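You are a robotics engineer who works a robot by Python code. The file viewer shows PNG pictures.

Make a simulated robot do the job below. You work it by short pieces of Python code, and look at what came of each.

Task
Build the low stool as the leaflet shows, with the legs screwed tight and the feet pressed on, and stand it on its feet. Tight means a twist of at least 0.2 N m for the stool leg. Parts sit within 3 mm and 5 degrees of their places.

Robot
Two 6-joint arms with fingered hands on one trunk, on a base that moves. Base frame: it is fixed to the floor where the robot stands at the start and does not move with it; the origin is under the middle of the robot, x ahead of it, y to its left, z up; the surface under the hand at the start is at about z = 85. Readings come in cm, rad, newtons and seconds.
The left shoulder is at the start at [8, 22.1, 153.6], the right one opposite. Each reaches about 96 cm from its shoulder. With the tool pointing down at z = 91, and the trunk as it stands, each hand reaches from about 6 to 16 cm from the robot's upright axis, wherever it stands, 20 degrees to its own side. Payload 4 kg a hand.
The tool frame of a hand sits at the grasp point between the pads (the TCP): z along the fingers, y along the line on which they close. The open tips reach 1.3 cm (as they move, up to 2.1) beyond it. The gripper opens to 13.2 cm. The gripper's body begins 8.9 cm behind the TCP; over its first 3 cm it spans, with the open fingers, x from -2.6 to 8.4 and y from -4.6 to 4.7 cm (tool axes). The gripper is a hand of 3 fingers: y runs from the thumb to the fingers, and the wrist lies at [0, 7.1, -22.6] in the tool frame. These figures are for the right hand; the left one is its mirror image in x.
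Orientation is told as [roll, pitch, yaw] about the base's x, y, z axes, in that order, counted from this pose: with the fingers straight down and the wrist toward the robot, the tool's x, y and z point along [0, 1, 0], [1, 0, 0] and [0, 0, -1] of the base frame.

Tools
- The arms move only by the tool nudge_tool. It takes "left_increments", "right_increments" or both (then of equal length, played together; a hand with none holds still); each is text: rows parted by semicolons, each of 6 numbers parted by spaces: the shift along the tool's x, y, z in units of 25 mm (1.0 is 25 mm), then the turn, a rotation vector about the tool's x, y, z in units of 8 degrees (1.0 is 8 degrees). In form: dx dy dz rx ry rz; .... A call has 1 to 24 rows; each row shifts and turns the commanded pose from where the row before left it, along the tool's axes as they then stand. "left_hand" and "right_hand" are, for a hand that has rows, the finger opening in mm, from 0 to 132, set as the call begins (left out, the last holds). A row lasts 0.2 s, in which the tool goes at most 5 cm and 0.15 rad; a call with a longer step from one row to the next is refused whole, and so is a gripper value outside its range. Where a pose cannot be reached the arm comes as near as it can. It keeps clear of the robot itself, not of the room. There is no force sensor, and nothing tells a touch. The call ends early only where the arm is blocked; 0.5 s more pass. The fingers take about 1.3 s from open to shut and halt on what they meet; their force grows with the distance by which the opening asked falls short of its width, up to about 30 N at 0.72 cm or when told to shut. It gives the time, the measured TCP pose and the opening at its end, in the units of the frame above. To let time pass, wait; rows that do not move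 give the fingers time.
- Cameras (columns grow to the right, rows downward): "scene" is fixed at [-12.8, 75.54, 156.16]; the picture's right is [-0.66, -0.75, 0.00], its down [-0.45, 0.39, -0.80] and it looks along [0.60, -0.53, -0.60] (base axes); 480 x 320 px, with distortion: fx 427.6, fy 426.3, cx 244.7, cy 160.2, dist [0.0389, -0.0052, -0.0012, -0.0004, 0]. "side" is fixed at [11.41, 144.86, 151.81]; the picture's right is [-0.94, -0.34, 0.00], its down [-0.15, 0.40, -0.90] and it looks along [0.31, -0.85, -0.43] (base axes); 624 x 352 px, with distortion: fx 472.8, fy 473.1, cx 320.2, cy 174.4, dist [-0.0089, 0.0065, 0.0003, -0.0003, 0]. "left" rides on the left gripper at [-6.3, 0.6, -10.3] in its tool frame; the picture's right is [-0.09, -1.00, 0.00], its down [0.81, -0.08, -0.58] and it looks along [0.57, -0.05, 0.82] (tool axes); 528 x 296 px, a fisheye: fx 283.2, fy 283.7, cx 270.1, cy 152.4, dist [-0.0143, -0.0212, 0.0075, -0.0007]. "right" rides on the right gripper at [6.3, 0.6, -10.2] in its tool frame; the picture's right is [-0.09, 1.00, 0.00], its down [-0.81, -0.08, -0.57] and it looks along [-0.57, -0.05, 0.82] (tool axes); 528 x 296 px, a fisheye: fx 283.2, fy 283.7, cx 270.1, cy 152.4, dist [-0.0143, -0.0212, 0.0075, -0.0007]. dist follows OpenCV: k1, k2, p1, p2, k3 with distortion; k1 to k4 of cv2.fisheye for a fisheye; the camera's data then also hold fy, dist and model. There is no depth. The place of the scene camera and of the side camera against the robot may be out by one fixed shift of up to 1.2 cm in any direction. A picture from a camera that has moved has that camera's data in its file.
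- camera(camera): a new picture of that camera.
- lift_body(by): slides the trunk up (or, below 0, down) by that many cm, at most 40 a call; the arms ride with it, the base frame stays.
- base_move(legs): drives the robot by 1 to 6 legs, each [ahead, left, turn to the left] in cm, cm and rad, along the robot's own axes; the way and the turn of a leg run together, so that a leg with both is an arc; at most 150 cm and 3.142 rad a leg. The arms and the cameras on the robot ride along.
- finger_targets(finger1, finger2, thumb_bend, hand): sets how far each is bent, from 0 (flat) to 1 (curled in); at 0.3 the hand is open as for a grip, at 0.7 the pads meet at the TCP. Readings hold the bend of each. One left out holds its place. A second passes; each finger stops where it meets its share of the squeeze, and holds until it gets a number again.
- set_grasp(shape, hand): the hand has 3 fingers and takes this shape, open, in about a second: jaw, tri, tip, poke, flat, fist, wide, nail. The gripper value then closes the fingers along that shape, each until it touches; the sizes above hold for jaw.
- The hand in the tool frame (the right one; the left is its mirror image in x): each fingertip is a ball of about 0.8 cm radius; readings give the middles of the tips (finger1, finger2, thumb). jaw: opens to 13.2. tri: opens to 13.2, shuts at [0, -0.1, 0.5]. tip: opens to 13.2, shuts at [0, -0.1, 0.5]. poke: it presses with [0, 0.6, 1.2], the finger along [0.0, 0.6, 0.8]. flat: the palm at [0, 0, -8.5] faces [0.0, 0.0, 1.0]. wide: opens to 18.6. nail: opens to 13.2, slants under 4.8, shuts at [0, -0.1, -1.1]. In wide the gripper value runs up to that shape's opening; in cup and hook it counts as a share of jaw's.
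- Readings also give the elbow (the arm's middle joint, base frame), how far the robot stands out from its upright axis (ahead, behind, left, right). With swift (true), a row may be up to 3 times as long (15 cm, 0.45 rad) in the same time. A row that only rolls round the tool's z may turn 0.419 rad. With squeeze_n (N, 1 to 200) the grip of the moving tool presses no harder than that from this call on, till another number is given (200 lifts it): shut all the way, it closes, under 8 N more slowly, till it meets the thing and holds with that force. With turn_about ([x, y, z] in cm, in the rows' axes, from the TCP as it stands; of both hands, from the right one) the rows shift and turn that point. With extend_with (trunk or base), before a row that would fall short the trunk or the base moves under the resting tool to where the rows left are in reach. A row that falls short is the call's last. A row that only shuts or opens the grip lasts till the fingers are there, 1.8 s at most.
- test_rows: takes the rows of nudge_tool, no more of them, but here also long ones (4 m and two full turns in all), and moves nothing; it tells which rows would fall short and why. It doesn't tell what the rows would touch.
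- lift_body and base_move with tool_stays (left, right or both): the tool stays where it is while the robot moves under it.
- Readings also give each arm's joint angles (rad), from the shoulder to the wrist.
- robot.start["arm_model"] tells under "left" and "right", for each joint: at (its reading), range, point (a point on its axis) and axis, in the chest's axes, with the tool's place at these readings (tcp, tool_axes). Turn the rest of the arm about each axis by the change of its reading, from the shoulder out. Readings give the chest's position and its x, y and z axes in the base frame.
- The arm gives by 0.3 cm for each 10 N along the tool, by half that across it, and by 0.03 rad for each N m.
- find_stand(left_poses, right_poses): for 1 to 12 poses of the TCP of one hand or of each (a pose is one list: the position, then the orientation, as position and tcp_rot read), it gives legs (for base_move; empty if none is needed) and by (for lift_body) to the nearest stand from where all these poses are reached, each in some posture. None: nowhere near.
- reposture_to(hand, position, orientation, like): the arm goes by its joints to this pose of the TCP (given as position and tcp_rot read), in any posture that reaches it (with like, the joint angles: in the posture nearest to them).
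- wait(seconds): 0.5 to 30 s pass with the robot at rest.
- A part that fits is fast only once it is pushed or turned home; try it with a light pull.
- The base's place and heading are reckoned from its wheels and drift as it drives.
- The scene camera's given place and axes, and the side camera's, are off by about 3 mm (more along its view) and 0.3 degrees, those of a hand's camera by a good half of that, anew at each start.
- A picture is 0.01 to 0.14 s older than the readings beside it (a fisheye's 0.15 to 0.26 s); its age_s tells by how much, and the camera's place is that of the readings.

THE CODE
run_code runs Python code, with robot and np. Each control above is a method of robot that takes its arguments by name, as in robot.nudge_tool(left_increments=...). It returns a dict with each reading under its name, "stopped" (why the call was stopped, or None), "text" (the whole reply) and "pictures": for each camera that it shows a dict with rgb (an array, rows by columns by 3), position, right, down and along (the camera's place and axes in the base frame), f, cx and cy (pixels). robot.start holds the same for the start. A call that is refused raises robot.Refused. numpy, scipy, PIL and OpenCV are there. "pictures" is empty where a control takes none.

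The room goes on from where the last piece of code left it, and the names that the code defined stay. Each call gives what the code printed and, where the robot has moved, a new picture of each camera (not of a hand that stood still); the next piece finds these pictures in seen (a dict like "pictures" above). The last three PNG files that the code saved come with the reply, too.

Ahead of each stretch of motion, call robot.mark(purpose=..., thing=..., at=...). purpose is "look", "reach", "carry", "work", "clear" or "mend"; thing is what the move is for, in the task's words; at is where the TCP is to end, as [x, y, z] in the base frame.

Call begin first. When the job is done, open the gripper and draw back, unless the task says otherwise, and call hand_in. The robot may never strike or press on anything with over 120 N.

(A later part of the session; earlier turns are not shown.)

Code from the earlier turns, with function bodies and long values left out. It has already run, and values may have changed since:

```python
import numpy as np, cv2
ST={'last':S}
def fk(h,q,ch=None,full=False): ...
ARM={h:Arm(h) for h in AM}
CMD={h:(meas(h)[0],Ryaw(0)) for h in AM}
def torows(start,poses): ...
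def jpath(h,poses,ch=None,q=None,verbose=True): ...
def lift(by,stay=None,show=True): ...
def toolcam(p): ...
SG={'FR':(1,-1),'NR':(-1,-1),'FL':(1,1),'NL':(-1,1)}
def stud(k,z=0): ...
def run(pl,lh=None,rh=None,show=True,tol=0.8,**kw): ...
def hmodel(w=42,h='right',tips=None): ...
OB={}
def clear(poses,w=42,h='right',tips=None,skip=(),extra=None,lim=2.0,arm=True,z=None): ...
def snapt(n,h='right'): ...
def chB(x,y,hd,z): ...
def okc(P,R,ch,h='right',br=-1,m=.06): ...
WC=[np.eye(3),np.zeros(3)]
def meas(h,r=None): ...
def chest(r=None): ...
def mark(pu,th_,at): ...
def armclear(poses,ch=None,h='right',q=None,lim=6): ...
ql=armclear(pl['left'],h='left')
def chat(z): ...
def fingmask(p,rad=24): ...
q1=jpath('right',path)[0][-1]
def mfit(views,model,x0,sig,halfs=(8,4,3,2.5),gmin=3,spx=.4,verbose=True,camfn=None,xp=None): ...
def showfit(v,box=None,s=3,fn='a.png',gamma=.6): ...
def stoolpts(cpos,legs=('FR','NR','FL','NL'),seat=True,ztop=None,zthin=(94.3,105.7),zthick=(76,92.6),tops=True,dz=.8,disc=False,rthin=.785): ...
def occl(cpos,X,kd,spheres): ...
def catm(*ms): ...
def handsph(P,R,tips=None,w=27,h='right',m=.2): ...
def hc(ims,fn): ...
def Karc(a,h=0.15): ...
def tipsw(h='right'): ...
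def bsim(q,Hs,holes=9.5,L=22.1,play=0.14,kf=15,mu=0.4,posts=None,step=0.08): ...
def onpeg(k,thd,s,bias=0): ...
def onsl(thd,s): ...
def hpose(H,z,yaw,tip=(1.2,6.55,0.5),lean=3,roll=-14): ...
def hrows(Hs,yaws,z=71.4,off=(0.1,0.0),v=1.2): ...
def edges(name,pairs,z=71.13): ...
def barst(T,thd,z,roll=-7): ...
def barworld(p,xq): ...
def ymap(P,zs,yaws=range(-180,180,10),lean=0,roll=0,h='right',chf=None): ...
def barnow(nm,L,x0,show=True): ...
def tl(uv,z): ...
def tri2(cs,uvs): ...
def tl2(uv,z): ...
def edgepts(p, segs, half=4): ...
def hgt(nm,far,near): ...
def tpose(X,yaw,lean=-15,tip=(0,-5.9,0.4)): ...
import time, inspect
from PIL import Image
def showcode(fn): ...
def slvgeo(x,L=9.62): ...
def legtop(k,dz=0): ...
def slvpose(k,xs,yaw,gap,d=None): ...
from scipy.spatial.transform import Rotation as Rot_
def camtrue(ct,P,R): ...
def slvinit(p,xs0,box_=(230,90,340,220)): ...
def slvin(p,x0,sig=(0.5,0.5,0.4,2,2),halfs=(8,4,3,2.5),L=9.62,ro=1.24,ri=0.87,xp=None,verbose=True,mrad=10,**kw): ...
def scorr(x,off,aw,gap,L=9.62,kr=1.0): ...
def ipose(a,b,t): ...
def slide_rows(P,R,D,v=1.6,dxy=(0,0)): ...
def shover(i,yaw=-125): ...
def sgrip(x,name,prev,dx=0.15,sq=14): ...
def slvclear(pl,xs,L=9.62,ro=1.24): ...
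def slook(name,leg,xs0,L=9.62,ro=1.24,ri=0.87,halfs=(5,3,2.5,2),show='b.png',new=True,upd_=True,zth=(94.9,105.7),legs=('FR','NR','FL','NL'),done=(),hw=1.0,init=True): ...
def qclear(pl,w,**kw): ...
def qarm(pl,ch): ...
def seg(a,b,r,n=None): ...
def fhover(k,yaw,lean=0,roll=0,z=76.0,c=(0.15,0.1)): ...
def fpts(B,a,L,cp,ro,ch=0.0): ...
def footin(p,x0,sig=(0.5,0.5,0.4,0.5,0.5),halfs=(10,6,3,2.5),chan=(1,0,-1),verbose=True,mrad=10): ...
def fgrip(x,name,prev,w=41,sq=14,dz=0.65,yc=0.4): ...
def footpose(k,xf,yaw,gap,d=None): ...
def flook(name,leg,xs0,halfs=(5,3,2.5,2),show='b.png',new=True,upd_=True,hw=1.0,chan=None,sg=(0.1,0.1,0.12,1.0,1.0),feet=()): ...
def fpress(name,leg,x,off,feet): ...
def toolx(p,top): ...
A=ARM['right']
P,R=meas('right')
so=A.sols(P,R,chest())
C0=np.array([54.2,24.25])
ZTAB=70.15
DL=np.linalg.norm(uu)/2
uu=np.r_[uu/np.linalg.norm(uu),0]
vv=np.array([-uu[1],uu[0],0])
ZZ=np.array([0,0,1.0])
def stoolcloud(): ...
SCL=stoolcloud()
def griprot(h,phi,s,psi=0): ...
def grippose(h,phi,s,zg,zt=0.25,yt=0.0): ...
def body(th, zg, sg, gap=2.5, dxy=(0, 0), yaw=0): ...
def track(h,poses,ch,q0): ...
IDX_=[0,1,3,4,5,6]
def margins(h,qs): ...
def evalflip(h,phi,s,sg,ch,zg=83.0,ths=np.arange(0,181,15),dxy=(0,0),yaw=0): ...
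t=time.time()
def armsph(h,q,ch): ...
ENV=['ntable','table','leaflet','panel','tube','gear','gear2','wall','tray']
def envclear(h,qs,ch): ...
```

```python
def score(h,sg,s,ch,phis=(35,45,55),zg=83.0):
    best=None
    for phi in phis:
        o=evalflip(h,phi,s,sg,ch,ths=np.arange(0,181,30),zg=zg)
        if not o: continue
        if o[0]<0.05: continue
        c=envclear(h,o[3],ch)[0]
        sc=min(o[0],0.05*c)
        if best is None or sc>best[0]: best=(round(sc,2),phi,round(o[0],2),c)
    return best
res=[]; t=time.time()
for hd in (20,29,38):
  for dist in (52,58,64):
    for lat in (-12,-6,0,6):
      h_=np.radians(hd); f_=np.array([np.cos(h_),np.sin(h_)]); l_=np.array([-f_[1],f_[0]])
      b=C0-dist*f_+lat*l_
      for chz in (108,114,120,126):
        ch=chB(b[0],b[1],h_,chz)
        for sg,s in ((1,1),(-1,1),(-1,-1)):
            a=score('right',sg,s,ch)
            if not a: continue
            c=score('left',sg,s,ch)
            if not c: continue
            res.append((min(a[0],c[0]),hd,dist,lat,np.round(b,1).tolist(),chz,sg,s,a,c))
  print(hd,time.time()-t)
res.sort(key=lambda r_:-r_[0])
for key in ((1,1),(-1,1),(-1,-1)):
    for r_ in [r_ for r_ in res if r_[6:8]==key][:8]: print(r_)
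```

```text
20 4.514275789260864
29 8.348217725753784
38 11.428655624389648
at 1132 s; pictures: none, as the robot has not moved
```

```python
print(chB(8.16,-5.39,29.1,149),chest())
res=[]; t=time.time()
for hd in (20,29,38):
  for dist in (52,58,64):
    for lat in (-12,-6,0,6):
      h_=np.radians(hd); f_=np.array([np.cos(h_),np.sin(h_)]); l_=np.array([-f_[1],f_[0]])
      b=C0-dist*f_+lat*l_
      for chz in (108,114,120,126):
        ch=chB(b[0],b[1],hd,chz)
        for sg,s in ((1,1),(-1,1),(-1,-1)):
            a=score('right',sg,s,ch)
            if not a: continue
            c=score('left',sg,s,ch)
            if not c: continue
            res.append((min(a[0],c[0]),hd,dist,lat,np.round(b,1).tolist(),chz,sg,s,a,c))
  print(hd,time.time()-t)
res.sort(key=lambda r_:-r_[0])
np.set_printoptions(legacy='1.25')
for key in ((1,1),(-1,1),(-1,-1)):
    for r_ in [r_ for r_ in res if r_[6:8]==key][:8]: print(r_)
```

```text
(array([  8.043,  -4.768, 149.   ]), array([[ 0.874, -0.486,  0.   ],
       [ 0.486,  0.874,  0.   ],
       [ 0.   ,  0.   ,  1.   ]])) (array([  8.334,  -5.291, 148.99 ]), array([[ 0.87 , -0.492,  0.001],
       [ 0.492,  0.87 ,  0.001],
       [-0.002, -0.   ,  1.   ]]))
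20 5.989344596862793
29 16.317146062850952
38 29.283360719680786
(0.09, 38, 64, 6, [0.1, -10.4], 114, 1, 1, (0.09, 45, 0.09, 1.8), (0.11, 45, 0.11, 11.2))
(0.06, 38, 64, 0, [3.8, -15.2], 114, 1, 1, (0.06, 45, 0.1, 1.3), (0.11, 45, 0.11, 11.2))
(0.05, 29, 58, -6, [6.4, -9.1], 114, 1, 1, (0.05, 45, 0.12, 1.0), (0.16, 45, 0.16, 11.2))
(0.05, 29, 58, 0, [3.5, -3.9], 114, 1, 1, (0.05, 45, 0.05, 1.3), (0.17, 55, 0.17, 12.1))
(0.05, 38, 58, 0, [8.5, -11.5], 114, 1, 1, (0.05, 35, 0.06, 1.0), (0.15, 45, 0.15, 11.2))
(0.04, 20, 52, -12, [9.4, -4.8], 114, 1, 1, (0.04, 45, 0.12, 0.8), (0.17, 45, 0.17, 9.8))
(0.03, 29, 52, -12, [14.5, -11.5], 114, 1, 1, (0.03, 35, 0.15, 0.6), (0.07, 45, 0.07, 11.0))
(0.03, 38, 58, 6, [4.8, -6.7], 114, 1, 1, (0.03, 45, 0.08, 0.6), (0.15, 45, 0.15, 11.2))
(0.1, 38, 52, 0, [13.2, -7.8], 120, -1, 1, (0.1, 45, 0.15, 2.0), (0.18, 45, 0.18, 4.2))
(0.09, 29, 52, -6, [11.6, -6.2], 120, -1, 1, (0.09, 45, 0.09, 2.0), (0.18, 45, 0.18, 4.1))
(0.09, 38, 64, 0, [3.8, -15.2], 114, -1, 1, (0.09, 35, 0.09, 2.4), (0.11, 35, 0.11, 7.9))
(0.06, 29, 52, -12, [14.5, -11.5], 120, -1, 1, (0.07, 35, 0.14, 1.4), (0.06, 45, 0.06, 3.9))
(0.06, 38, 52, -6, [16.9, -12.5], 120, -1, 1, (0.06, 35, 0.15, 1.2), (0.06, 45, 0.06, 4.0))
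(0.05, 38, 58, 0, [8.5, -11.5], 114, -1, 1, (0.05, 35, 0.06, 1.0), (0.19, 45, 0.19, 3.8))
(0.04, 20, 52, -12, [9.4, -4.8], 114, -1, 1, (0.04, 45, 0.1, 0.8), (0.16, 45, 0.21, 3.3))
(0.03, 29, 52, -12, [14.5, -11.5], 114, -1, 1, (0.03, 35, 0.15, 0.6), (0.07, 45, 0.07, 3.2))
(0.01, 20, 52, -12, [9.4, -4.8], 114, -1, -1, (0.01, 35, 0.07, 0.1), (0.13, 35, 0.13, 5.9))
(0.01, 29, 52, -12, [14.5, -11.5], 114, -1, -1, (0.01, 35, 0.21, 0.1), (0.06, 45, 0.06, 6.0))
(0.01, 29, 52, -12, [14.5, -11.5], 120, -1, -1, (0.01, 35, 0.18, 0.1), (0.06, 45, 0.06, 9.2))
(0.01, 29, 52, -12, [14.5, -11.5], 126, -1, -1, (0.01, 35, 0.16, 0.1), (0.06, 45, 0.06, 12.0))
(0.01, 29, 52, -6, [11.6, -6.2], 114, -1, -1, (0.01, 35, 0.1, 0.1), (0.17, 45, 0.17, 6.0))
(0.01, 29, 52, -6, [11.6, -6.2], 120, -1, -1, (0.01, 35, 0.06, 0.1), (0.16, 45, 0.16, 8.7))
(0.01, 29, 58, -12, [9.3, -14.4], 114, -1, -1, (0.01, 35, 0.2, 0.1), (0.1, 45, 0.1, 8.6))
(0.01, 29, 58, -6, [6.4, -9.1], 108, -1, -1, (0.01, 35, 0.13, 0.1), (0.21, 35, 0.21, 5.6))
at 1132 s; pictures: none, as the robot has not moved
```

```python
np.set_printoptions(precision=2,suppress=True,linewidth=160)
for sg,s,chz,phis in ((1,1,117,(45,38)),(-1,1,118,(43,42))):
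    for h,phi in zip(('right','left'),phis):
        o=evalflip(h,phi,s,sg,chat(chz),ths=np.arange(0,181,30))
        print(sg,s,chz,h,phi,'margins',o[4],envclear(h,o[3],chat(chz)))
        for q in o[3]:
            pt=fk(h,q,chat(chz),True)[2]
            print('   ',q[IDX_],'elbow',pt[3].round(0),'wrist',pt[5].round(0))
```

```text
1 1 117 right 45 margins [1.64 1.26 0.66 1.35 0.11 0.06] (2.4, ('tray', 0))
    [ 0.22  0.1   1.66 -1.51  1.85 -2.94] elbow [ 33. -19.  80.] wrist [66. -9. 83.]
    [ 0.22  0.11  1.72 -1.49  1.85 -2.87] elbow [ 33. -19.  80.] wrist [66. -9. 85.]
    [ 0.21  0.24  1.91 -1.45  1.83 -2.02] elbow [ 38. -17.  82.] wrist [67. -8. 97.]
    [ 0.18  0.4   1.84 -1.45  1.84 -1.41] elbow [ 43. -15.  84.] wrist [ 70.  -5. 103.]
    [ 0.15  0.49  1.61 -1.5   1.87 -1.05] elbow [ 45. -13.  86.] wrist [ 75.  -2. 100.]
    [ 0.12  0.7   1.44 -1.47  1.87 -0.47] elbow [ 51. -10.  91.] wrist [ 79.   2. 106.]
    [ 0.1   0.8   1.24 -1.46  1.88 -0.04] elbow [53. -9. 94.] wrist [ 82.   4. 106.]
    [ 0.09  0.78  1.01 -1.49  1.89  0.23] elbow [52. -9. 93.] wrist [83.  5. 97.]
1 1 117 left 38 margins [1.48 1.1  0.48 1.35 0.17 0.08] (10.6, ('table', 0))
    [ 0.39 -0.05  1.83 -1.51  1.84 -2.92] elbow [ 5. 19. 79.] wrist [26. 46. 83.]
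    [ 0.39 -0.04  1.9  -1.49  1.84 -2.84] elbow [ 5. 19. 79.] wrist [26. 46. 86.]
    [ 0.38  0.08  2.08 -1.41  1.78 -2.  ] elbow [ 8. 23. 80.] wrist [27. 47. 96.]
    [ 0.37  0.21  2.05 -1.4   1.73 -1.38] elbow [11. 27. 81.] wrist [ 30.  49. 100.]
    [ 0.35  0.27  1.87 -1.44  1.72 -0.99] elbow [13. 28. 82.] wrist [33. 51. 97.]
    [ 0.33  0.45  1.8  -1.45  1.68 -0.35] elbow [17. 32. 85.] wrist [ 36.  54. 104.]
    [ 0.32  0.53  1.69 -1.47  1.67  0.14] elbow [19. 34. 87.] wrist [ 39.  56. 105.]
    [ 0.31  0.47  1.55 -1.51  1.69  0.46] elbow [18. 33. 85.] wrist [40. 57. 97.]
-1 1 118 right 43 margins [1.64 1.28 0.9  1.18 0.12 0.09] (2.8, ('tray', 4))
    [ 0.23  0.12  1.6   1.62 -1.89  0.17] elbow [ 34. -18.  81.] wrist [67. -9. 83.]
    [ 0.23  0.13  1.67  1.65 -1.89  0.24] elbow [ 34. -18.  81.] wrist [67. -9. 85.]
    [ 0.21  0.17  1.65  1.68 -1.87 -0.25] elbow [ 35. -18.  82.] wrist [68. -8. 87.]
    [ 0.19  0.26  1.45  1.66 -1.87 -0.88] elbow [ 38. -17.  83.] wrist [71. -5. 84.]
    [ 0.15  0.43  1.04  1.59 -1.88 -1.66] elbow [ 43. -14.  86.] wrist [75. -2. 78.]
    [ 0.13  0.56  1.08  1.64 -1.87 -2.  ] elbow [ 47. -12.  88.] wrist [79.  1. 87.]
    [ 0.11  0.7   1.08  1.66 -1.86 -2.4 ] elbow [ 51. -10.  92.] wrist [82.  3. 95.]
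    [ 0.1   0.75  1.03  1.64 -1.87 -2.92] elbow [52. -9. 93.] wrist [83.  4. 97.]
-1 1 118 left 42 margins [1.48 1.06 0.65 1.21 0.24 0.27] (5.1, ('table', 4))
    [ 0.38 -0.1   1.85  1.61 -1.77  0.19] elbow [ 4. 18. 80.] wrist [25. 45. 83.]
    [ 0.38 -0.09  1.92  1.62 -1.76  0.27] elbow [ 4. 18. 80.] wrist [25. 45. 86.]
    [ 0.38 -0.05  1.91  1.64 -1.75 -0.22] elbow [ 5. 19. 80.] wrist [27. 45. 87.]
    [ 0.36  0.04  1.74  1.64 -1.75 -0.83] elbow [ 7. 22. 81.] wrist [29. 48. 84.]
    [ 0.33  0.17  1.42  1.61 -1.75 -1.54] elbow [11. 25. 82.] wrist [33. 51. 79.]
    [ 0.31  0.31  1.49  1.64 -1.74 -1.86] elbow [14. 29. 84.] wrist [37. 54. 88.]
    [ 0.3   0.45  1.5   1.66 -1.73 -2.23] elbow [18. 32. 86.] wrist [40. 56. 95.]
    [ 0.3   0.5   1.47  1.64 -1.74 -2.73] elbow [19. 33. 87.] wrist [41. 57. 97.]
at 1132 s; pictures: none, as the robot has not moved
```

```python
ZG=84.6
def zaxis(th,zg):
    c=np.r_[C0,zg]; out=[]
    for t_ in np.atleast_1d(th):
        Q=Rot_.from_rotvec(-np.cross(ZZ,vv)*np.radians(t_)).as_matrix()
        out.append(ZTAB-((SCL-c)@Q.T)[:,2].min())
    return np.array(out)
ths=np.arange(0,181,15); print(np.c_[ths,zaxis(ths,ZG)].T)
def zpath(th,zg):
    return np.interp(th,[0,10,20,30,45,90,120,150,165,180],[zg+2.5,zg+5.3,zg+7.3,zg+8.8,zg+9.8,zg+10.2,180.9-zg,183.8-zg,183.1-zg,180.2-zg])
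print(zpath(ths,ZG)-zaxis(ths,ZG))
def flipposes(h,phi,zg,ths):
    G=grippose(h,phi,1,zg,zt=0.4); c=G[0]+G[1]@np.array([0,0,0.4]); ps=[G]
    for t_ in ths:
        Q=Rot_.from_rotvec(-np.cross(ZZ,vv)*np.radians(t_)).as_matrix()
        cn=np.r_[c[:2],zpath(t_,zg)]; ps.append((cn+Q@(G[0]-c),Q@G[1]))
    P,R=ps[-1]; ps.append((np.r_[P[:2],177.4-zg-0.3],R))
    return [(P-np.array([0.55,0.27,0]),R) for P,R in ps]
for chz in (115,116,117,118):
    for h in ('right','left'):
        s=''
        for phi in (36,39,42,45,48):
            ps=flipposes(h,phi,ZG,ths); q0=okc(*ps[0],chat(chz),h,m=-1)
            qs=track(h,ps,chat(chz),q0)
            if qs is None: s+=' | none'; continue
            m=margins(h,qs); s+=' | %d j6 %.2f j7 %.2f c %s'%(phi,m[4],m[5],envclear(h,qs,chat(chz))[0])
        print(chz,h[0],s)
```

```text
[[  0.    15.    30.    45.    60.    75.    90.   105.   120.   135.   150.   165.   180.  ]
 [ 84.6   88.24  90.64  91.65  91.19  89.3   86.1   88.82  92.96  95.54  96.39  95.46  92.8 ]]
[2.5  2.66 2.76 2.75 3.34 5.37 8.7  6.73 3.34 2.21 2.81 3.04 2.8 ]
115 r  | 36 j6 0.00 j7 0.12 c 2.2 | 39 j6 0.05 j7 0.10 c 2.0 | 42 j6 0.10 j7 0.07 c 1.8 | 45 j6 0.11 j7 0.04 c 1.6 | 48 j6 0.07 j7 0.01 c 1.4
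115 l  | 36 j6 0.13 j7 0.27 c 11.0 | 39 j6 0.18 j7 0.26 c 10.2 | 42 j6 0.24 j7 0.24 c 9.4 | 45 j6 0.22 j7 0.23 c 8.5 | 48 j6 0.19 j7 0.21 c 7.4
116 r  | 36 j6 -0.00 j7 0.09 c 2.8 | 39 j6 0.05 j7 0.07 c 2.6 | 42 j6 0.10 j7 0.04 c 2.4 | 45 j6 0.11 j7 0.01 c 2.2 | 48 j6 0.07 j7 -0.02 c 2.1
116 l  | 36 j6 0.13 j7 0.25 c 11.3 | 39 j6 0.18 j7 0.23 c 10.4 | 42 j6 0.23 j7 0.22 c 9.6 | 45 j6 0.22 j7 0.20 c 8.6 | 48 j6 0.18 j7 0.19 c 7.6
117 r  | 36 j6 -0.00 j7 0.07 c 3.5 | 39 j6 0.05 j7 0.04 c 3.2 | 42 j6 0.10 j7 0.01 c 3.0 | 45 j6 0.10 j7 -0.02 c 2.9 | 48 j6 0.06 j7 -0.05 c 2.7
117 l  | 36 j6 0.12 j7 0.22 c 11.5 | 39 j6 0.18 j7 0.21 c 10.7 | 42 j6 0.23 j7 0.19 c 9.8 | 45 j6 0.22 j7 0.17 c 8.8 | 48 j6 0.18 j7 0.16 c 7.7
118 r  | 36 j6 -0.01 j7 0.04 c 4.1 | 39 j6 0.04 j7 0.01 c 3.9 | 42 j6 0.10 j7 -0.02 c 3.7 | 45 j6 0.10 j7 -0.05 c 3.5 | 48 j6 0.06 j7 -0.08 c 3.2
118 l  | 36 j6 0.12 j7 0.19 c 11.8 | 39 j6 0.17 j7 0.18 c 10.9 | 42 j6 0.23 j7 0.16 c 10.0 | 45 j6 0.22 j7 0.15 c 8.9 | 48 j6 0.18 j7 0.13 c 7.8
at 1132 s; pictures: none, as the robot has not moved
```

```python
CHZ=116.0; PHI={'right':43,'left':43}
OFFS=np.array([0.55,0.27,0.0])
def qpose(h,q,ch=None):
    P,R=fk(h,q,ch if ch is not None else chest())[:2]; return (P,R)
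GR={}; QG={}; QP={}
for h in ('right','left'):
    G=grippose(h,PHI[h],1,ZG,zt=0.4); GR[h]=(G[0]-OFFS,G[1]); QG[h]=okc(*GR[h],chat(CHZ),h)
    print(h,GR[h][0],QG[h]); print(GR[h][1])
QP['right']=QG['right']+np.array([0.14,0,0,0,0,0,0])
Pp=GR['left'][0]-7.5*GR['left'][1][:,2]
QP['left']=okc(Pp,GR['left'][1],chat(CHZ),'left'); print(QP['left'])
for h in ('right','left'):
    P,R=qpose(h,QP[h],chat(CHZ)); b=stud('FR' if h=='right' else 'NL',0)-OFFS; b[2]=ZG
    print(h,'pre',P,'leg in tool',R.T@(b-P),envclear(h,[QP[h]],chat(CHZ)))
def smooth(n):
    t=np.linspace(0,1,n+1)[1:]; return t*t*(3-2*t)*0.6+0.4*t
def jline(h,q0,q1,n,ch=None): return [qpose(h,q0+(q1-q0)*s,ch) for s in smooth(n)]
P,R=CMD['right']
q1=okc(P+np.array([0,0,4.3]),R,chest(),'right')
pr=[(P+np.array([0,0,1.3]),R),(P+np.array([0,0,3.2]),R)]+jline('right',q1,QP['right'],22)
ql=okc(*CMD['left'],chest(),'left')
plf=jline('left',ql,QP['left'],24)
for a,b in zip(pr,plf): print(a[0].round(1),b[0].round(1))
def steps(h,ps):
    ps=[CMD[h]]+ps
    return max(np.linalg.norm(a[0]-b[0]) for a,b in zip(ps,ps[1:])), max(Rot_.from_matrix(a[1].T@b[1]).magnitude() for a,b in zip(ps,ps[1:]))
print(steps('right',pr),steps('left',plf))
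clear([(p_[0]+OFFS,p_[1]) for p_ in pr],70,'right',lim=4); clear([(p_[0]+OFFS,p_[1]) for p_ in plf],80,'left',lim=4)
armclear(pr); armclear(plf,h='left')
```

```text
right [61.08 14.06 84.6 ] [ 0.23  0.12  0.    1.72  1.66 -1.89  0.28]
[[ 0.    1.    0.09]
 [ 0.   -0.09  1.  ]
 [ 1.    0.   -0.  ]]
left [45.79 33.57 84.6 ] [ 0.39 -0.11  0.    1.97  1.63 -1.75  0.3 ]
[[-0.    0.15  0.99]
 [-0.    0.99 -0.15]
 [-1.   -0.    0.  ]]
None
right pre [65.6   8.77 84.6 ] leg in tool [-0.   -5.64  4.53] (2.3, ('tray', 0))
Traceback (most recent call last):
  File "code580", line 13, in <module>
    P,R=qpose(h,QP[h],chat(CHZ)); b=stud('FR' if h=='right' else 'NL',0)-OFFS; b[2]=ZG
        ~~~~~^^^^^^^^^^^^^^^^^^^
  File "code580", line 4, in qpose
    P,R=fk(h,q,ch if ch is not None else chest())[:2]; return (P,R)
        ~~^^^^^^^^^^^^^^^^^^^^^^^^^^^^^^^^^^^^^^^
  File "code4", line 20, in fk
    Ri=rv(a/np.linalg.norm(a)*(q[i]-m['at'][i])); ti=p-Ri@p
                               ~^^^
TypeError: 'NoneType' object is not subscriptable
at 1132 s; pictures: none, as the robot has not moved
```

```python
for h in ('right','left'):
    for back in (6.5,):
        for phi in (35,43,50,57,64,71):
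            G=grippose(h,phi,1,ZG,zt=back); P=G[0]-OFFS
            so=[q for q in ARM[h].sols(P,G[1],chat(CHZ)) if q[5]<0]
            q=so[0]; pt=fk(h,q,chat(CHZ),True)[2]
            print(h,back,phi,q[IDX_],margins(h,np.array([q])),okc(P,G[1],chat(CHZ),h) is not None,envclear(h,[q],chat(CHZ)),pt[3].round(0))
```

```text
right 6.5 35 [ 0.37  0.18  1.64  1.74 -2.15  0.3 ] [ 1.5   1.33  0.93  1.12 -0.15  2.7 ] False (2.7, ('tray', 0)) [ 36. -19.  80.]
right 6.5 43 [ 0.37  0.07  1.78  1.71 -2.02  0.31] [ 1.49  1.22  0.79  1.15 -0.02  2.69] False (2.1, ('tray', 0)) [ 32. -20.  79.]
right 6.5 50 [ 0.37 -0.03  1.88  1.67 -1.9   0.31] [1.5  1.13 0.68 1.19 0.11 2.7 ] True (1.8, ('tray', 0)) [ 29. -20.  78.]
right 6.5 57 [ 0.35 -0.12  1.98  1.63 -1.76  0.3 ] [1.52 1.03 0.58 1.23 0.24 2.7 ] True (1.8, ('tray', 0)) [ 25. -21.  78.]
right 6.5 64 [ 0.31 -0.21  2.07  1.58 -1.61  0.29] [1.56 0.94 0.5  1.28 0.4  2.72] True (2.5, ('table', 0)) [ 22. -22.  79.]
right 6.5 71 [ 0.25 -0.3   2.14  1.53 -1.43  0.27] [1.62 0.85 0.42 1.33 0.58 2.73] True (4.0, ('table', 0)) [ 19. -23.  79.]
left 6.5 35 [ 0.57 -0.07  1.93  1.73 -2.05  0.33] [ 1.3   1.09  0.64  1.13 -0.05  2.67] False (15.9, ('table', 0)) [ 5. 19. 78.]
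left 6.5 43 [ 0.57 -0.18  2.04  1.68 -1.92  0.31] [1.3  0.98 0.53 1.18 0.09 2.69] True (16.7, ('table', 0)) [ 3. 15. 78.]
left 6.5 50 [ 0.55 -0.28  2.12  1.63 -1.78  0.28] [1.32 0.88 0.44 1.23 0.22 2.72] True (17.6, ('table', 0)) [ 1. 12. 79.]
left 6.5 57 [ 0.5  -0.37  2.2   1.58 -1.62  0.25] [1.37 0.78 0.37 1.28 0.38 2.75] True (18.2, ('table', 0)) [-1.  9. 80.]
left 6.5 64 [ 0.42 -0.47  2.26  1.54 -1.43  0.22] [1.45 0.69 0.31 1.33 0.58 2.78] False (18.5, ('table', 0)) [-4.  7. 81.]
left 6.5 71 [ 0.3  -0.55  2.3   1.49 -1.18  0.2 ] [1.57 0.6  0.26 1.37 0.83 2.8 ] False (18.4, ('table', 0)) [-7.  6. 82.]
at 1132 s; pictures: none, as the robot has not moved
```

```python
PRE={}
for h,phi in (('right',51),('left',45)):
    G=grippose(h,phi,1,ZG,zt=6.8); PRE[h]=(G[0]-OFFS,G[1])
    QP[h]=[q for q in ARM[h].sols(*PRE[h],chat(CHZ)) if q[5]<0][0]; print(h,PRE[h][0],QP[h])
def smooth(n):
    t=np.linspace(0,1,n+1)[1:]; return t*t*(3-2*t)*0.6+0.4*t
def jline(h,q0,q1,n,ch=None): return [qpose(h,q0+(q1-q0)*s,ch) for s in smooth(n)]
def ikn(h,P,R,ch=None): return [q for q in ARM[h].sols(P,R,ch if ch is not None else chest()) if q[5]<0][0]
def steps(h,ps):
    ps=[CMD[h]]+ps
    return max(np.linalg.norm(a[0]-b[0]) for a,b in zip(ps,ps[1:])), max(Rot_.from_matrix(a[1].T@b[1]).magnitude() for a,b in zip(ps,ps[1:]))
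P,R=CMD['right']
q1=ikn('right',P+np.array([0,0,4.3]),R)
pr=[(P+np.array([0,0,1.3]),R),(P+np.array([0,0,3.2]),R)]+jline('right',q1,QP['right'],22)
ql=ikn('left',*CMD['left'])
plf=jline('left',ql,QP['left'],24)
for a,b in zip(pr,plf): print(a[0].round(1),b[0].round(1))
print(steps('right',pr),steps('left',plf))
clear([(p_[0]+OFFS,p_[1]) for p_ in pr],70,'right',lim=4); clear([(p_[0]+OFFS,p_[1]) for p_ in plf],80,'left',lim=4)
armclear(pr); armclear(plf,h='left')
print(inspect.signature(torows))
```

```text
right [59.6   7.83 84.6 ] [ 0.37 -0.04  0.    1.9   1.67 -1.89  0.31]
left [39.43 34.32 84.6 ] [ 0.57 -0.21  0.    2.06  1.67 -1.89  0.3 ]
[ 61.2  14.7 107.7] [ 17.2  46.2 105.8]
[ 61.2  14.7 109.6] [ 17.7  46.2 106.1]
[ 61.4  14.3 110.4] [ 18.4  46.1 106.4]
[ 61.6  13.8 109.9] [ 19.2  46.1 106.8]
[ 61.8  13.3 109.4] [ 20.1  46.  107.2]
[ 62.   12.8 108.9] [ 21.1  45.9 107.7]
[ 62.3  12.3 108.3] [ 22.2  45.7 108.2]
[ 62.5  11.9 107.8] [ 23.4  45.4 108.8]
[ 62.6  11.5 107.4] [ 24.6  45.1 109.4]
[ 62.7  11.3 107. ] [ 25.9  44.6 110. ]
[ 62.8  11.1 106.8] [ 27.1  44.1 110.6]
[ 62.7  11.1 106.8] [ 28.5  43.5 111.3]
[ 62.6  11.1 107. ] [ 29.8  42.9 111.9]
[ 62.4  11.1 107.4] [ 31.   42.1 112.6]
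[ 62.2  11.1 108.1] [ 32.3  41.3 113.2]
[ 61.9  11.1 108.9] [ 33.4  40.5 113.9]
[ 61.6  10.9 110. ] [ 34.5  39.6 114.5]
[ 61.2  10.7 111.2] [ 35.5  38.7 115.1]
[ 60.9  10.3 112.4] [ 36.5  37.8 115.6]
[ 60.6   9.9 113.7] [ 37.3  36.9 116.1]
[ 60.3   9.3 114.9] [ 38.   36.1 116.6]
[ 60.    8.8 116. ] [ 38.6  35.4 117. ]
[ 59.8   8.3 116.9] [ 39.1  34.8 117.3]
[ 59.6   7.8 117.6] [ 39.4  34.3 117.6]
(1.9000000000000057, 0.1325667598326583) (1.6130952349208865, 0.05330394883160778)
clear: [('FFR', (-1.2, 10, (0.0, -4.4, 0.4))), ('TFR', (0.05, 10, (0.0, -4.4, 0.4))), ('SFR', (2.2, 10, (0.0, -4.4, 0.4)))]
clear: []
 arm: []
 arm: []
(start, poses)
at 1132 s; pictures: none, as the robot has not moved
```

```python
Pa=P+np.array([0,0,4.3]); Pb=pr[-1][0]
s_=smooth(22)
pr=pr[:2]+[(Pa+(Pb-Pa)*s+np.array([0,-1.5,0])*np.sin(np.pi*s),q_[1]) for s,q_ in zip(s_,pr[2:])]
print(steps('right',pr))
clear([(p_[0]+OFFS,p_[1]) for p_ in pr],70,'right',lim=4); armclear(pr); jpath('right',pr); jpath('left',plf)
def trows(pl):
    a={h+'_increments':torows(CMD[h],ps) for h,ps in pl.items()}
    r=robot.test_rows(**a); print(r['text'])
trows({'right':pr,'left':plf})
```

```text
(1.9000000000000057, 0.1325667598326583)
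clear: [('FFR', (1.85, 0, (-1.2, 4.4, 0.5))), ('TFR', (2.7, 0, (-1.2, 4.4, 0.5))), ('SFR', (3.46, 0, (-1.2, 4.4, 0.5)))]
 arm: []
right n 24 min margin 0.10 maxstep 0.14 bad [] qend [ 0.37 -0.04  0.    1.9   1.67 -1.89  0.31]
left n 24 min margin 0.12 maxstep 0.05 bad [] qend [ 0.57 -0.21  0.    2.06  1.67 -1.89  0.3 ]
every row is in reach
left fingertips at the last pose, as now bent (base frame): [[41.0, 39.6, 118.8], [41.0, 39.6, 116.4], [39.4, 28.0, 117.6]]
right fingertips at the last pose, as now bent (base frame): [[63.0, 7.2, 118.7], [63.3, 7.1, 116.3], [56.6, 8.6, 117.5]]
at 1132 s; pictures: scene, side
```

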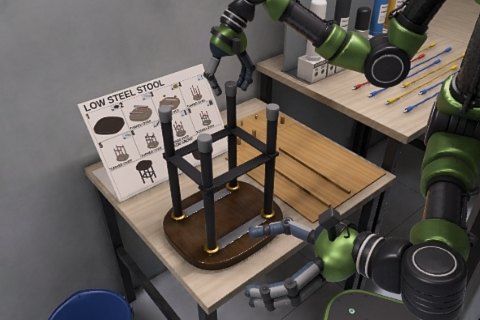

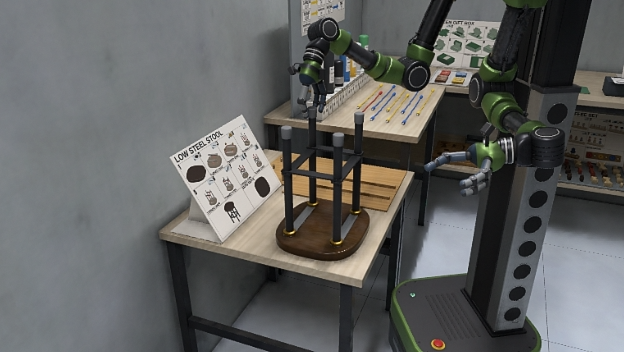

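```python
mark('reach','stool',list(np.round(GR['right'][0],1)))
r=run({'right':pr,'left':plf},lh=70,rh=70,squeeze_n=200)
for h in ('right','left'): print(h,ST['last'][h+'_joint angles'],ST['last'][h+'_elbow'])
lo=[(CMD['right'][0]+OFFS-np.array([0,0,dz]),CMD['right'][1]) for dz in np.arange(0,34,3)]
clear(lo,70,'right',lim=4)
lo=[(CMD['left'][0]+OFFS-np.array([0,0,dz]),CMD['left'][1]) for dz in np.arange(0,34,3)]
clear(lo,70,'left',lim=4)
```

```text
right [ 59.5    7.83 117.62] [ 89.73  -0.06 -13.26] err [-0.1   0.02  0.03] [-0.28  0.01 -0.35] w 7.01 chestz 149.1 t 1136.9
left [ 39.51  34.22 117.7 ] [-90.01   0.11  83.11] err [ 0.09 -0.11  0.11] [-0.12  0.    0.02] w 6.93 chestz 149.1 t 1136.9
right [0.375, -0.058, 0.0, 1.925, 1.667, -1.885, 0.312] [27.69, -20.84, 111.23]
left [0.576, -0.216, 0.0, 2.075, 1.672, -1.894, 0.304] [2.36, 13.86, 111.61]
clear: [('BR', (2.81, 8, (0.0, -4.4, 0.4)))]
clear: []
at 1137 s; pictures: scene, right, left, side
```

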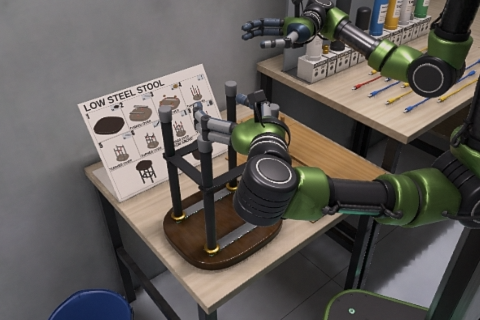

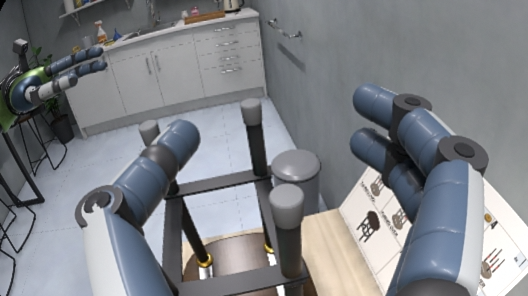

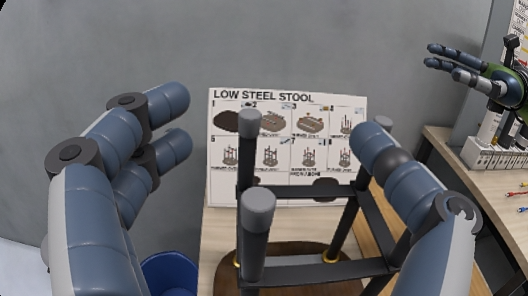

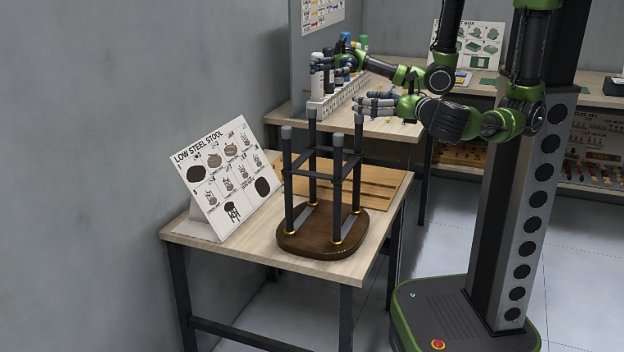

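```python
dzc=chest()[0][2]-CHZ; up_=np.array([0,0,dzc])
ths=np.arange(0,181,10)
pl={}
for h in ('right','left'):
    ps=flipposes(h,PHI[h],ZG,ths)
    pl[h]=[(P+up_,R) for P,R in ps]
    jpath(h,pl[h])
trows(pl)
```

```text
right n 21 min margin 0.03 maxstep 0.22 bad [] qend [ 0.11  0.74  0.    0.99  1.62 -1.88 -2.98]
left n 21 min margin 0.21 maxstep 0.21 bad [] qend [ 0.3   0.48  0.    1.43  1.64 -1.76 -2.79]
every row is in reach
left fingertips at the last pose, as now bent (base frame): [[42.2, 33.3, 124.4], [42.2, 33.3, 126.8], [50.9, 32.6, 125.6]]
right fingertips at the last pose, as now bent (base frame): [[60.5, 9.9, 124.3], [60.5, 9.9, 126.7], [62.0, 18.5, 125.5]]
at 1137 s; pictures: scene, side
```

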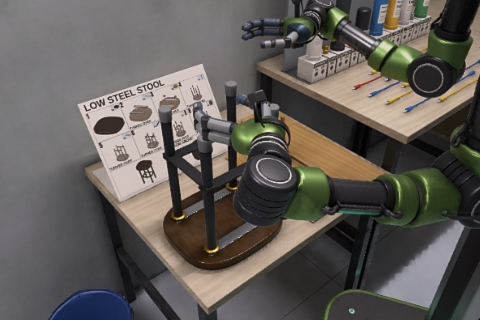

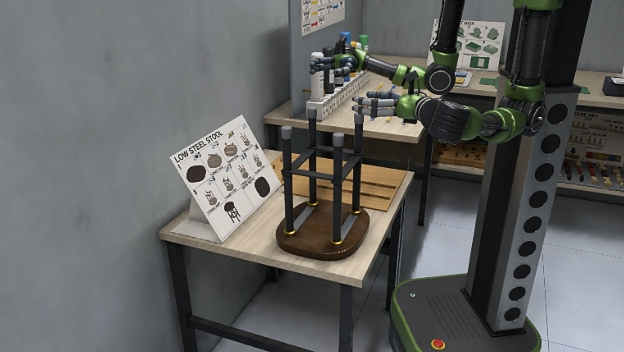

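```python
r=lift(-(chest()[0][2]-CHZ))
pR=snapt('gR0','right'); pL=snapt('gL0','left')
hc([np.array(Image.fromarray(pL['rgb']).resize((924,518),Image.LANCZOS)),np.array(Image.fromarray(pR['rgb']).resize((924,518),Image.LANCZOS))],'a.png')
print(CMD['right'][0],CMD['left'][0])
```

```text
left [39.36 34.16 84.63] [-90.01   0.11  83.06] err [-0.06 -0.17  0.14] [-0.12  0.   -0.03] w 6.93 chestz 116.02 t 1141.3
right [59.37  7.72 84.59] [ 89.73   0.06 -13.26] err [-0.23 -0.09  0.1 ] [-0.25  0.12 -0.35] w 7.01 chestz 116.02 t 1141.3
Traceback (most recent call last):
  File "code586", line 3, in <module>
    hc([np.array(Image.fromarray(pL['rgb']).resize((924,518),Image.LANCZOS)),np.array(Image.fromarray(pR['rgb']).resize((924,518),Image.LANCZOS))],'a.png')
    ~~^^^^^^^^^^^^^^^^^^^^^^^^^^^^^^^^^^^^^^^^^^^^^^^^^^^^^^^^^^^^^^^^^^^^^^^^^^^^^^^^^^^^^^^^^^^^^^^^^^^^^^^^^^^^^^^^^^^^^^^^^^^^^^^^^^^^^^^^^^^^^^^^^^^^^
  File "code333", line 4, in hc
    W_=sum(i.width for i in ims);H_=max(i.height for i in ims);I=Image.new('RGB',(W_,H_));o=0
  File "code333", line 4, in <genexpr>
    W_=sum(i.width for i in ims);H_=max(i.height for i in ims);I=Image.new('RGB',(W_,H_));o=0
           ^^^^^^^
AttributeError: 'numpy.ndarray' object has no attribute 'width'
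at 1141 s; pictures: scene, right, left, side
```

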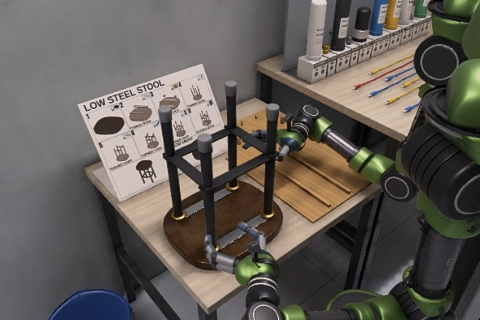

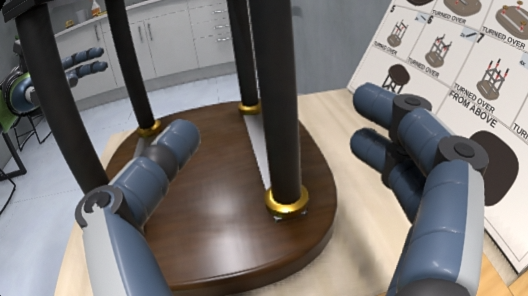

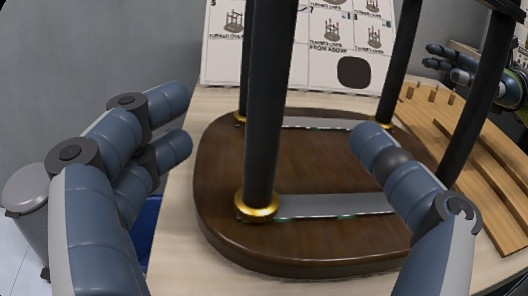

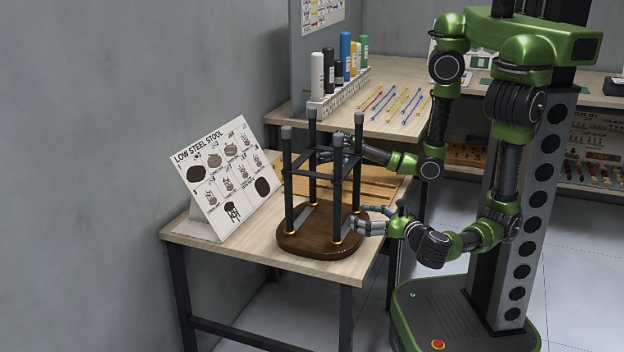

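```python
def sides_(b,r,z0,z1,cp,dz=0.7,k=10):
    X=[];Tn=[];Ou=[]
    d=(cp-b)*[1,1,0]; D=np.linalg.norm(d); d/=D; e=np.cross(ZZ,d); s=min(r/D,0.99)
    for sg_ in (-1,1):
        n=d*s+sg_*e*np.sqrt(1-s*s)
        for z in np.arange(z0,z1,dz):
            X.append(np.r_[b[:2]+n[:2]*r,z]); Tn.append(ZZ); Ou.append(n)
    return np.array(X),np.array(Tn),np.array(Ou),np.zeros(len(X)),np.full(len(X),k)
def legoccl(cp,X,kd,own):
    kd=kd.copy()
    for j,k in enumerate(SG):
        b=stud(k,0)[:2]; d=X[:,:2]-cp[:2]; L=np.linalg.norm(d,axis=1); dn=d/L[:,None]
        t=dn@(b-cp[:2]); dd=np.linalg.norm(b-cp[:2]-dn*t[:,None],axis=1)
        z=cp[2]+(X[:,2]-cp[2])*t/L
        kd[(own!=j)&(t>0)&(t<L)&(dd<1.45)&(z>72.8)&(z<107.3)]=-1
    return kd
def stoolmodel(cp,seat=True):
    ms=[];own=[]
    for j,k in enumerate(SG):
        b=stud(k,0); dz=0.5 if np.linalg.norm((cp-b)[:2])<20 else 1.0
        for m in (sides_(b,1.2,74.8,92.6,cp,dz,10+j),sides_(b,1.24,95.5,103.8,cp,dz,14+j)):
            ms.append(m); own+=[j]*len(m[0])
    if seat:
        m=stoolpts(cp,legs=(),seat=True); 
        m=(np.array(m[0]),np.array(m[1]),np.array(m[2]),np.zeros(len(m[0])),np.array(m[4])); ms.append(m); own+=[-1]*len(m[0])
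    X,Tn,Ou,pol,kd=catm(*ms)
    return X,Tn,Ou,pol,legoccl(cp,np.array(X),np.array(kd),np.array(own))
def stoolfit(p,T0,sig=(0.4,0.4,0.4,0.6,0.6,0.6),halfs=(12,6,3,2.5),seat=True,verbose=False):
    h=p['cam']; ct=toolcam(p); P0,R0_=T0
    def pose(x): return P0+R0_@x[:3], R0_@Rot_.from_rotvec(np.radians(x[3:6])).as_matrix()
    hsp=handsph(P0,R0_,p['tips'],h=h,m=0.35)
    def model(x,c,iv):
        cp=np.array(c['position']); m=stoolmodel(cp,seat)
        return (*m[:4],occl(cp,m[0],m[4],hsp))
    v=dict(p=p,c=camtrue(ct,P0,R0_),mask=fingmask(p,24))
    x,sd=mfit([v],model,np.zeros(6),sig,halfs=halfs,camfn=lambda x,c,iv:camtrue(ct,*pose(x)),verbose=verbose,gmin=2)[:2]
    return pose(x),x,sd,v
def legintool(h,T):
    P,R=T; b=stud('FR' if h=='right' else 'NL',0); a=R.T@ZZ; X=R.T@(b-P); X=X-a*X[0]/a[0]
    return X[1:],np.degrees(a[1:]/a[0]),(P+R@X)[2]
TS={}; vs=[]
for h,p in (('left',pL),('right',pR)):
    P,R=p['tcp']
    try: T,x,sd,v=stoolfit(p,(P+OFFS,R),verbose=True)
    except Exception as e:
        import traceback; traceback.print_exc(); break
    TS[h]=T; print(h,'true-read',T[0]-P,'rot',x[3:],'leg in tool',legintool(h,T))
    showfit(v,(0,0,528,296),3,'a.png' if h=='left' else 'b.png')
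```

```text
x [ 0.28  0.04  0.02 -0.16  0.04 -0.34] 
 sd [0.07 0.01 0.02 0.04 0.12 0.05] 
 [{9: (22, 0.03, 0.1), 10: (34, 0.13, 0.13), 11: (28, 0.19, 0.28), 12: (14, 0.03, 0.18), 13: (40, 0.32, 0.46)}]
left true-read [ 0.58  0.31 -0.28] rot [-0.16  0.04 -0.34] leg in tool (array([0.12, 6.83]), array([0.45, 0.03]), 84.34697400845396)
x [-0.   -0.01 -0.04  0.39 -0.23 -0.19] 
 sd [0.4  0.01 0.03 0.04 0.3  0.18] 
 [{10: (19, 0.13, 0.13), 11: (15, 0.28, 0.28), 12: (10, 0.14, 0.17), 13: (27, 0.07, 0.07)}]
right true-read [ 0.53  0.23 -0.  ] rot [ 0.39 -0.23 -0.19] leg in tool (array([0.21, 6.99]), array([ 0.13, -0.5 ]), 84.52911911887587)
at 1141 s; pictures: a.png, b.png
```

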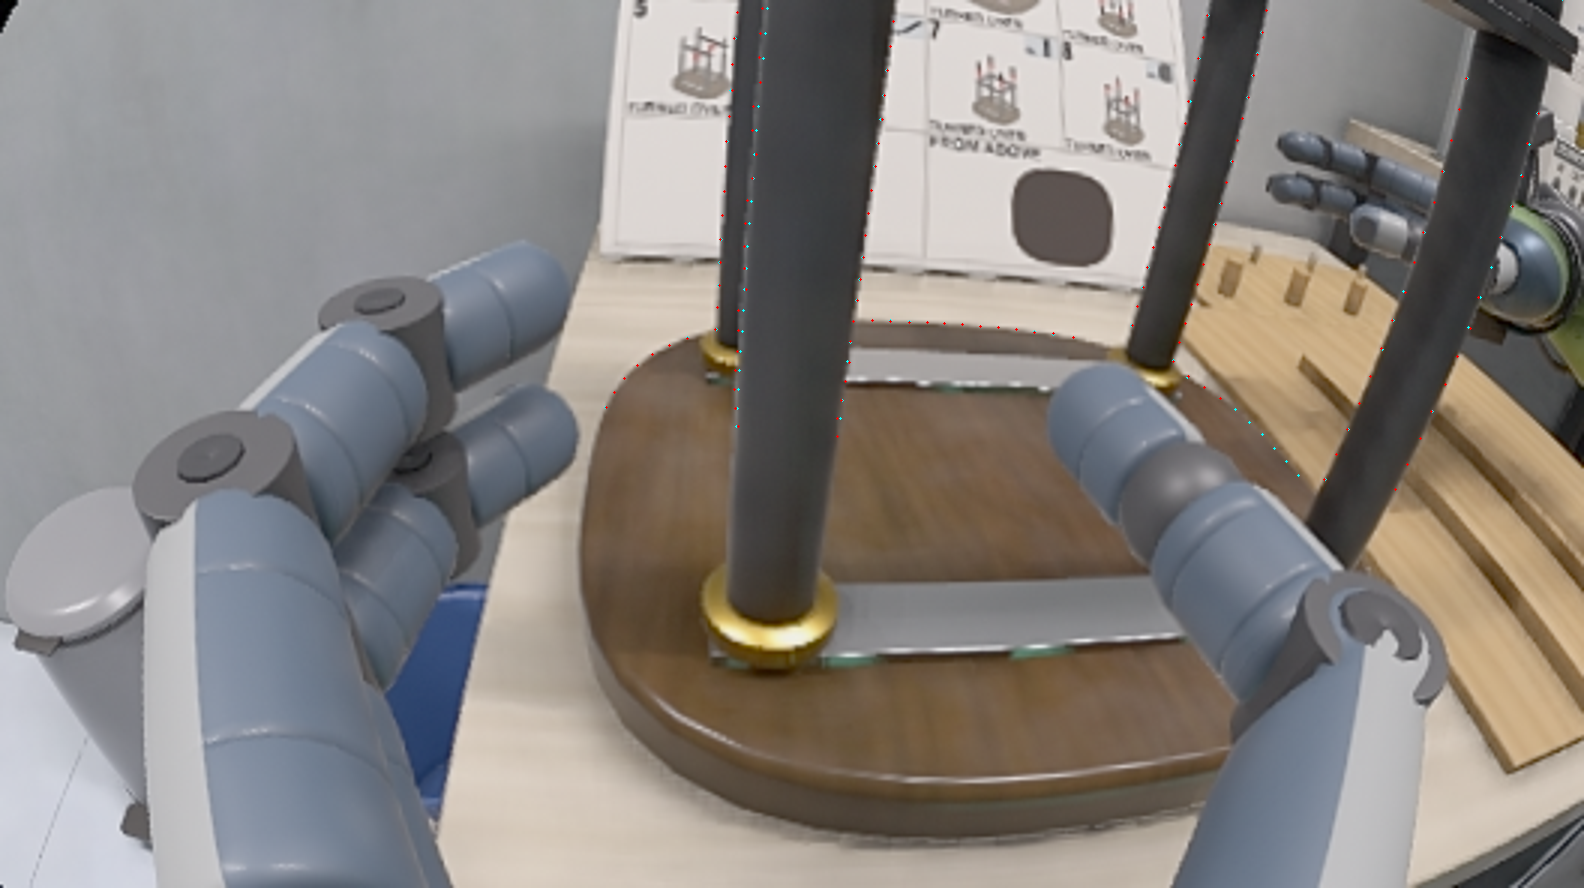

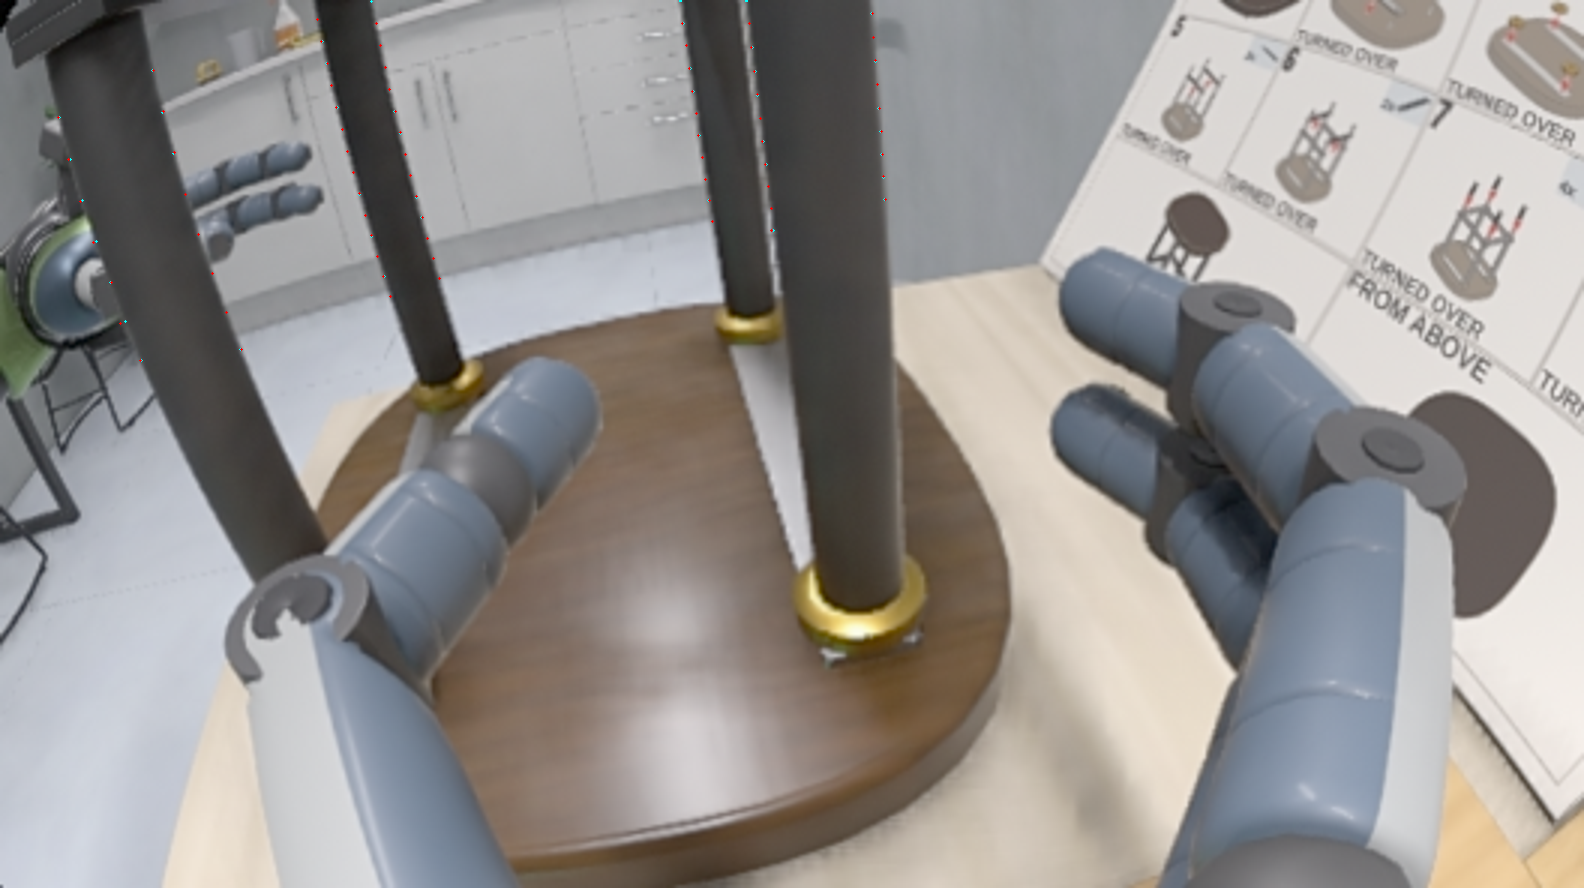

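```python
def fingsph(P,R,tips,h,m=0.3):
    M=np.array(hmodel(27,h,tips),float); M=M[M[:,2]>-8.0]
    return np.c_[M[:,:3]@R.T+P,M[:,3]+m]
print(type(handsph(*TS['right'],pR['tips'])),np.array(handsph(*TS['right'],pR['tips'])).shape)
def soccl(cp,X,kd,Sx):
    kd=np.array(kd).copy(); v=np.array(X)-cp; L=np.linalg.norm(v,axis=1); v=v/L[:,None]
    for s in Sx:
        t=v@(s[:3]-cp); dd=np.linalg.norm(s[:3]-cp-v*t[:,None],axis=1)
        kd[(dd<s[3])&(t<L+0.5)&(t>0)]=-1
    return kd
def stoolfit(p,T0,sig=(0.4,0.4,0.4,0.6,0.6,0.6),halfs=(12,6,3,2.5),seat=True,verbose=False,chan=None):
    h=p['cam']; ct=toolcam(p); P0,R0_=T0
    def pose(x): return P0+R0_@x[:3], R0_@Rot_.from_rotvec(np.radians(x[3:6])).as_matrix()
    def model(x,c,iv):
        cp=np.array(c['position']); m=stoolmodel(cp,seat)
        return (*m[:4],soccl(cp,m[0],m[4],fingsph(*pose(x),p['tips'],h)))
    v=dict(p=p,c=camtrue(ct,P0,R0_),chan=chan)
    x,sd=mfit([v],model,np.zeros(6),sig,halfs=halfs,camfn=lambda x,c,iv:camtrue(ct,*pose(x)),verbose=verbose,gmin=2)[:2]
    return pose(x),x,sd,v
for h,p in (('left',pL),('right',pR)):
    P,R=p['tcp']
    T,x,sd,v=stoolfit(p,(P+OFFS,R),verbose=True)
    TS[h]=T; print(h,'true-read',T[0]-P,'rot',x[3:],'leg in tool',legintool(h,T))
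    showfit(v,(0,0,528,296),3,'a.png' if h=='left' else 'b.png')
```

```text
Traceback (most recent call last):
  File "code588", line 4, in <module>
    print(type(handsph(*TS['right'],pR['tips'])),np.array(handsph(*TS['right'],pR['tips'])).shape)
                                                 ~~~~~~~~^^^^^^^^^^^^^^^^^^^^^^^^^^^^^^^^^^
ValueError: setting an array element with a sequence. The requested array has an inhomogeneous shape after 2 dimensions. The detected shape was (87, 2) + inhomogeneous part.
at 1141 s; pictures: none, as the robot has not moved
```

```python
def soccl(cp,X,kd,Sx):
    kd=np.array(kd).copy(); v=np.array(X)-cp; L=np.linalg.norm(v,axis=1); v=v/L[:,None]
    for s in Sx:
        t=v@(s[:3]-cp); dd=np.linalg.norm(s[:3]-cp-v*t[:,None],axis=1)
        kd[(dd<s[3])&(t<L+0.5)&(t>0)]=-1
    return kd
def stoolfit(p,T0,sig=(0.4,0.4,0.4,0.6,0.6,0.6),halfs=(12,6,3,2.5),seat=True,verbose=False,chan=None):
    h=p['cam']; ct=toolcam(p); P0,R0_=T0
    def pose(x): return P0+R0_@x[:3], R0_@Rot_.from_rotvec(np.radians(x[3:6])).as_matrix()
    def model(x,c,iv):
        cp=np.array(c['position']); m=stoolmodel(cp,seat)
        return (*m[:4],soccl(cp,m[0],m[4],fingsph(*pose(x),p['tips'],h)))
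    v=dict(p=p,c=camtrue(ct,P0,R0_),chan=chan)
    x,sd=mfit([v],model,np.zeros(6),sig,halfs=halfs,camfn=lambda x,c,iv:camtrue(ct,*pose(x)),verbose=verbose,gmin=2)[:2]
    return pose(x),x,sd,v
for h,p in (('left',pL),('right',pR)):
    P,R=p['tcp']
    T,x,sd,v=stoolfit(p,(P+OFFS,R),verbose=True)
    TS[h]=T; print(h,'true-read',T[0]-P,'rot',x[3:],'leg in tool',legintool(h,T))
    showfit(v,(0,0,528,296),3,'a.png' if h=='left' else 'b.png')
```

```text
x [ 0.27  0.03  0.02 -0.18  0.05 -0.35] 
 sd [0.05 0.01 0.02 0.04 0.1  0.04] 
 [{9: (34, 0.04, 0.11), 10: (35, 0.12, 0.12), 11: (33, 0.16, 0.27), 12: (14, 0.05, 0.17), 13: (60, 0.14, 0.57)}]
left true-read [ 0.57  0.3  -0.27] rot [-0.18  0.05 -0.35] leg in tool (array([0.12, 6.83]), array([0.47, 0.04]), 84.35013489542033)
x [ 0.    0.   -0.    0.45  0.04 -0.14] 
 sd [0.04 0.01 0.01 0.03 0.08 0.03] 
 [{9: (37, -0.01, 0.08), 10: (59, 0.11, 0.27), 11: (26, 0.32, 0.32), 12: (14, 0.11, 0.13), 13: (35, 0.05, 0.05)}]
right true-read [0.55 0.27 0.  ] rot [ 0.45  0.04 -0.14] leg in tool (array([0.21, 6.95]), array([ 0.08, -0.23]), 84.56497745410476)
at 1141 s; pictures: a.png, b.png
```

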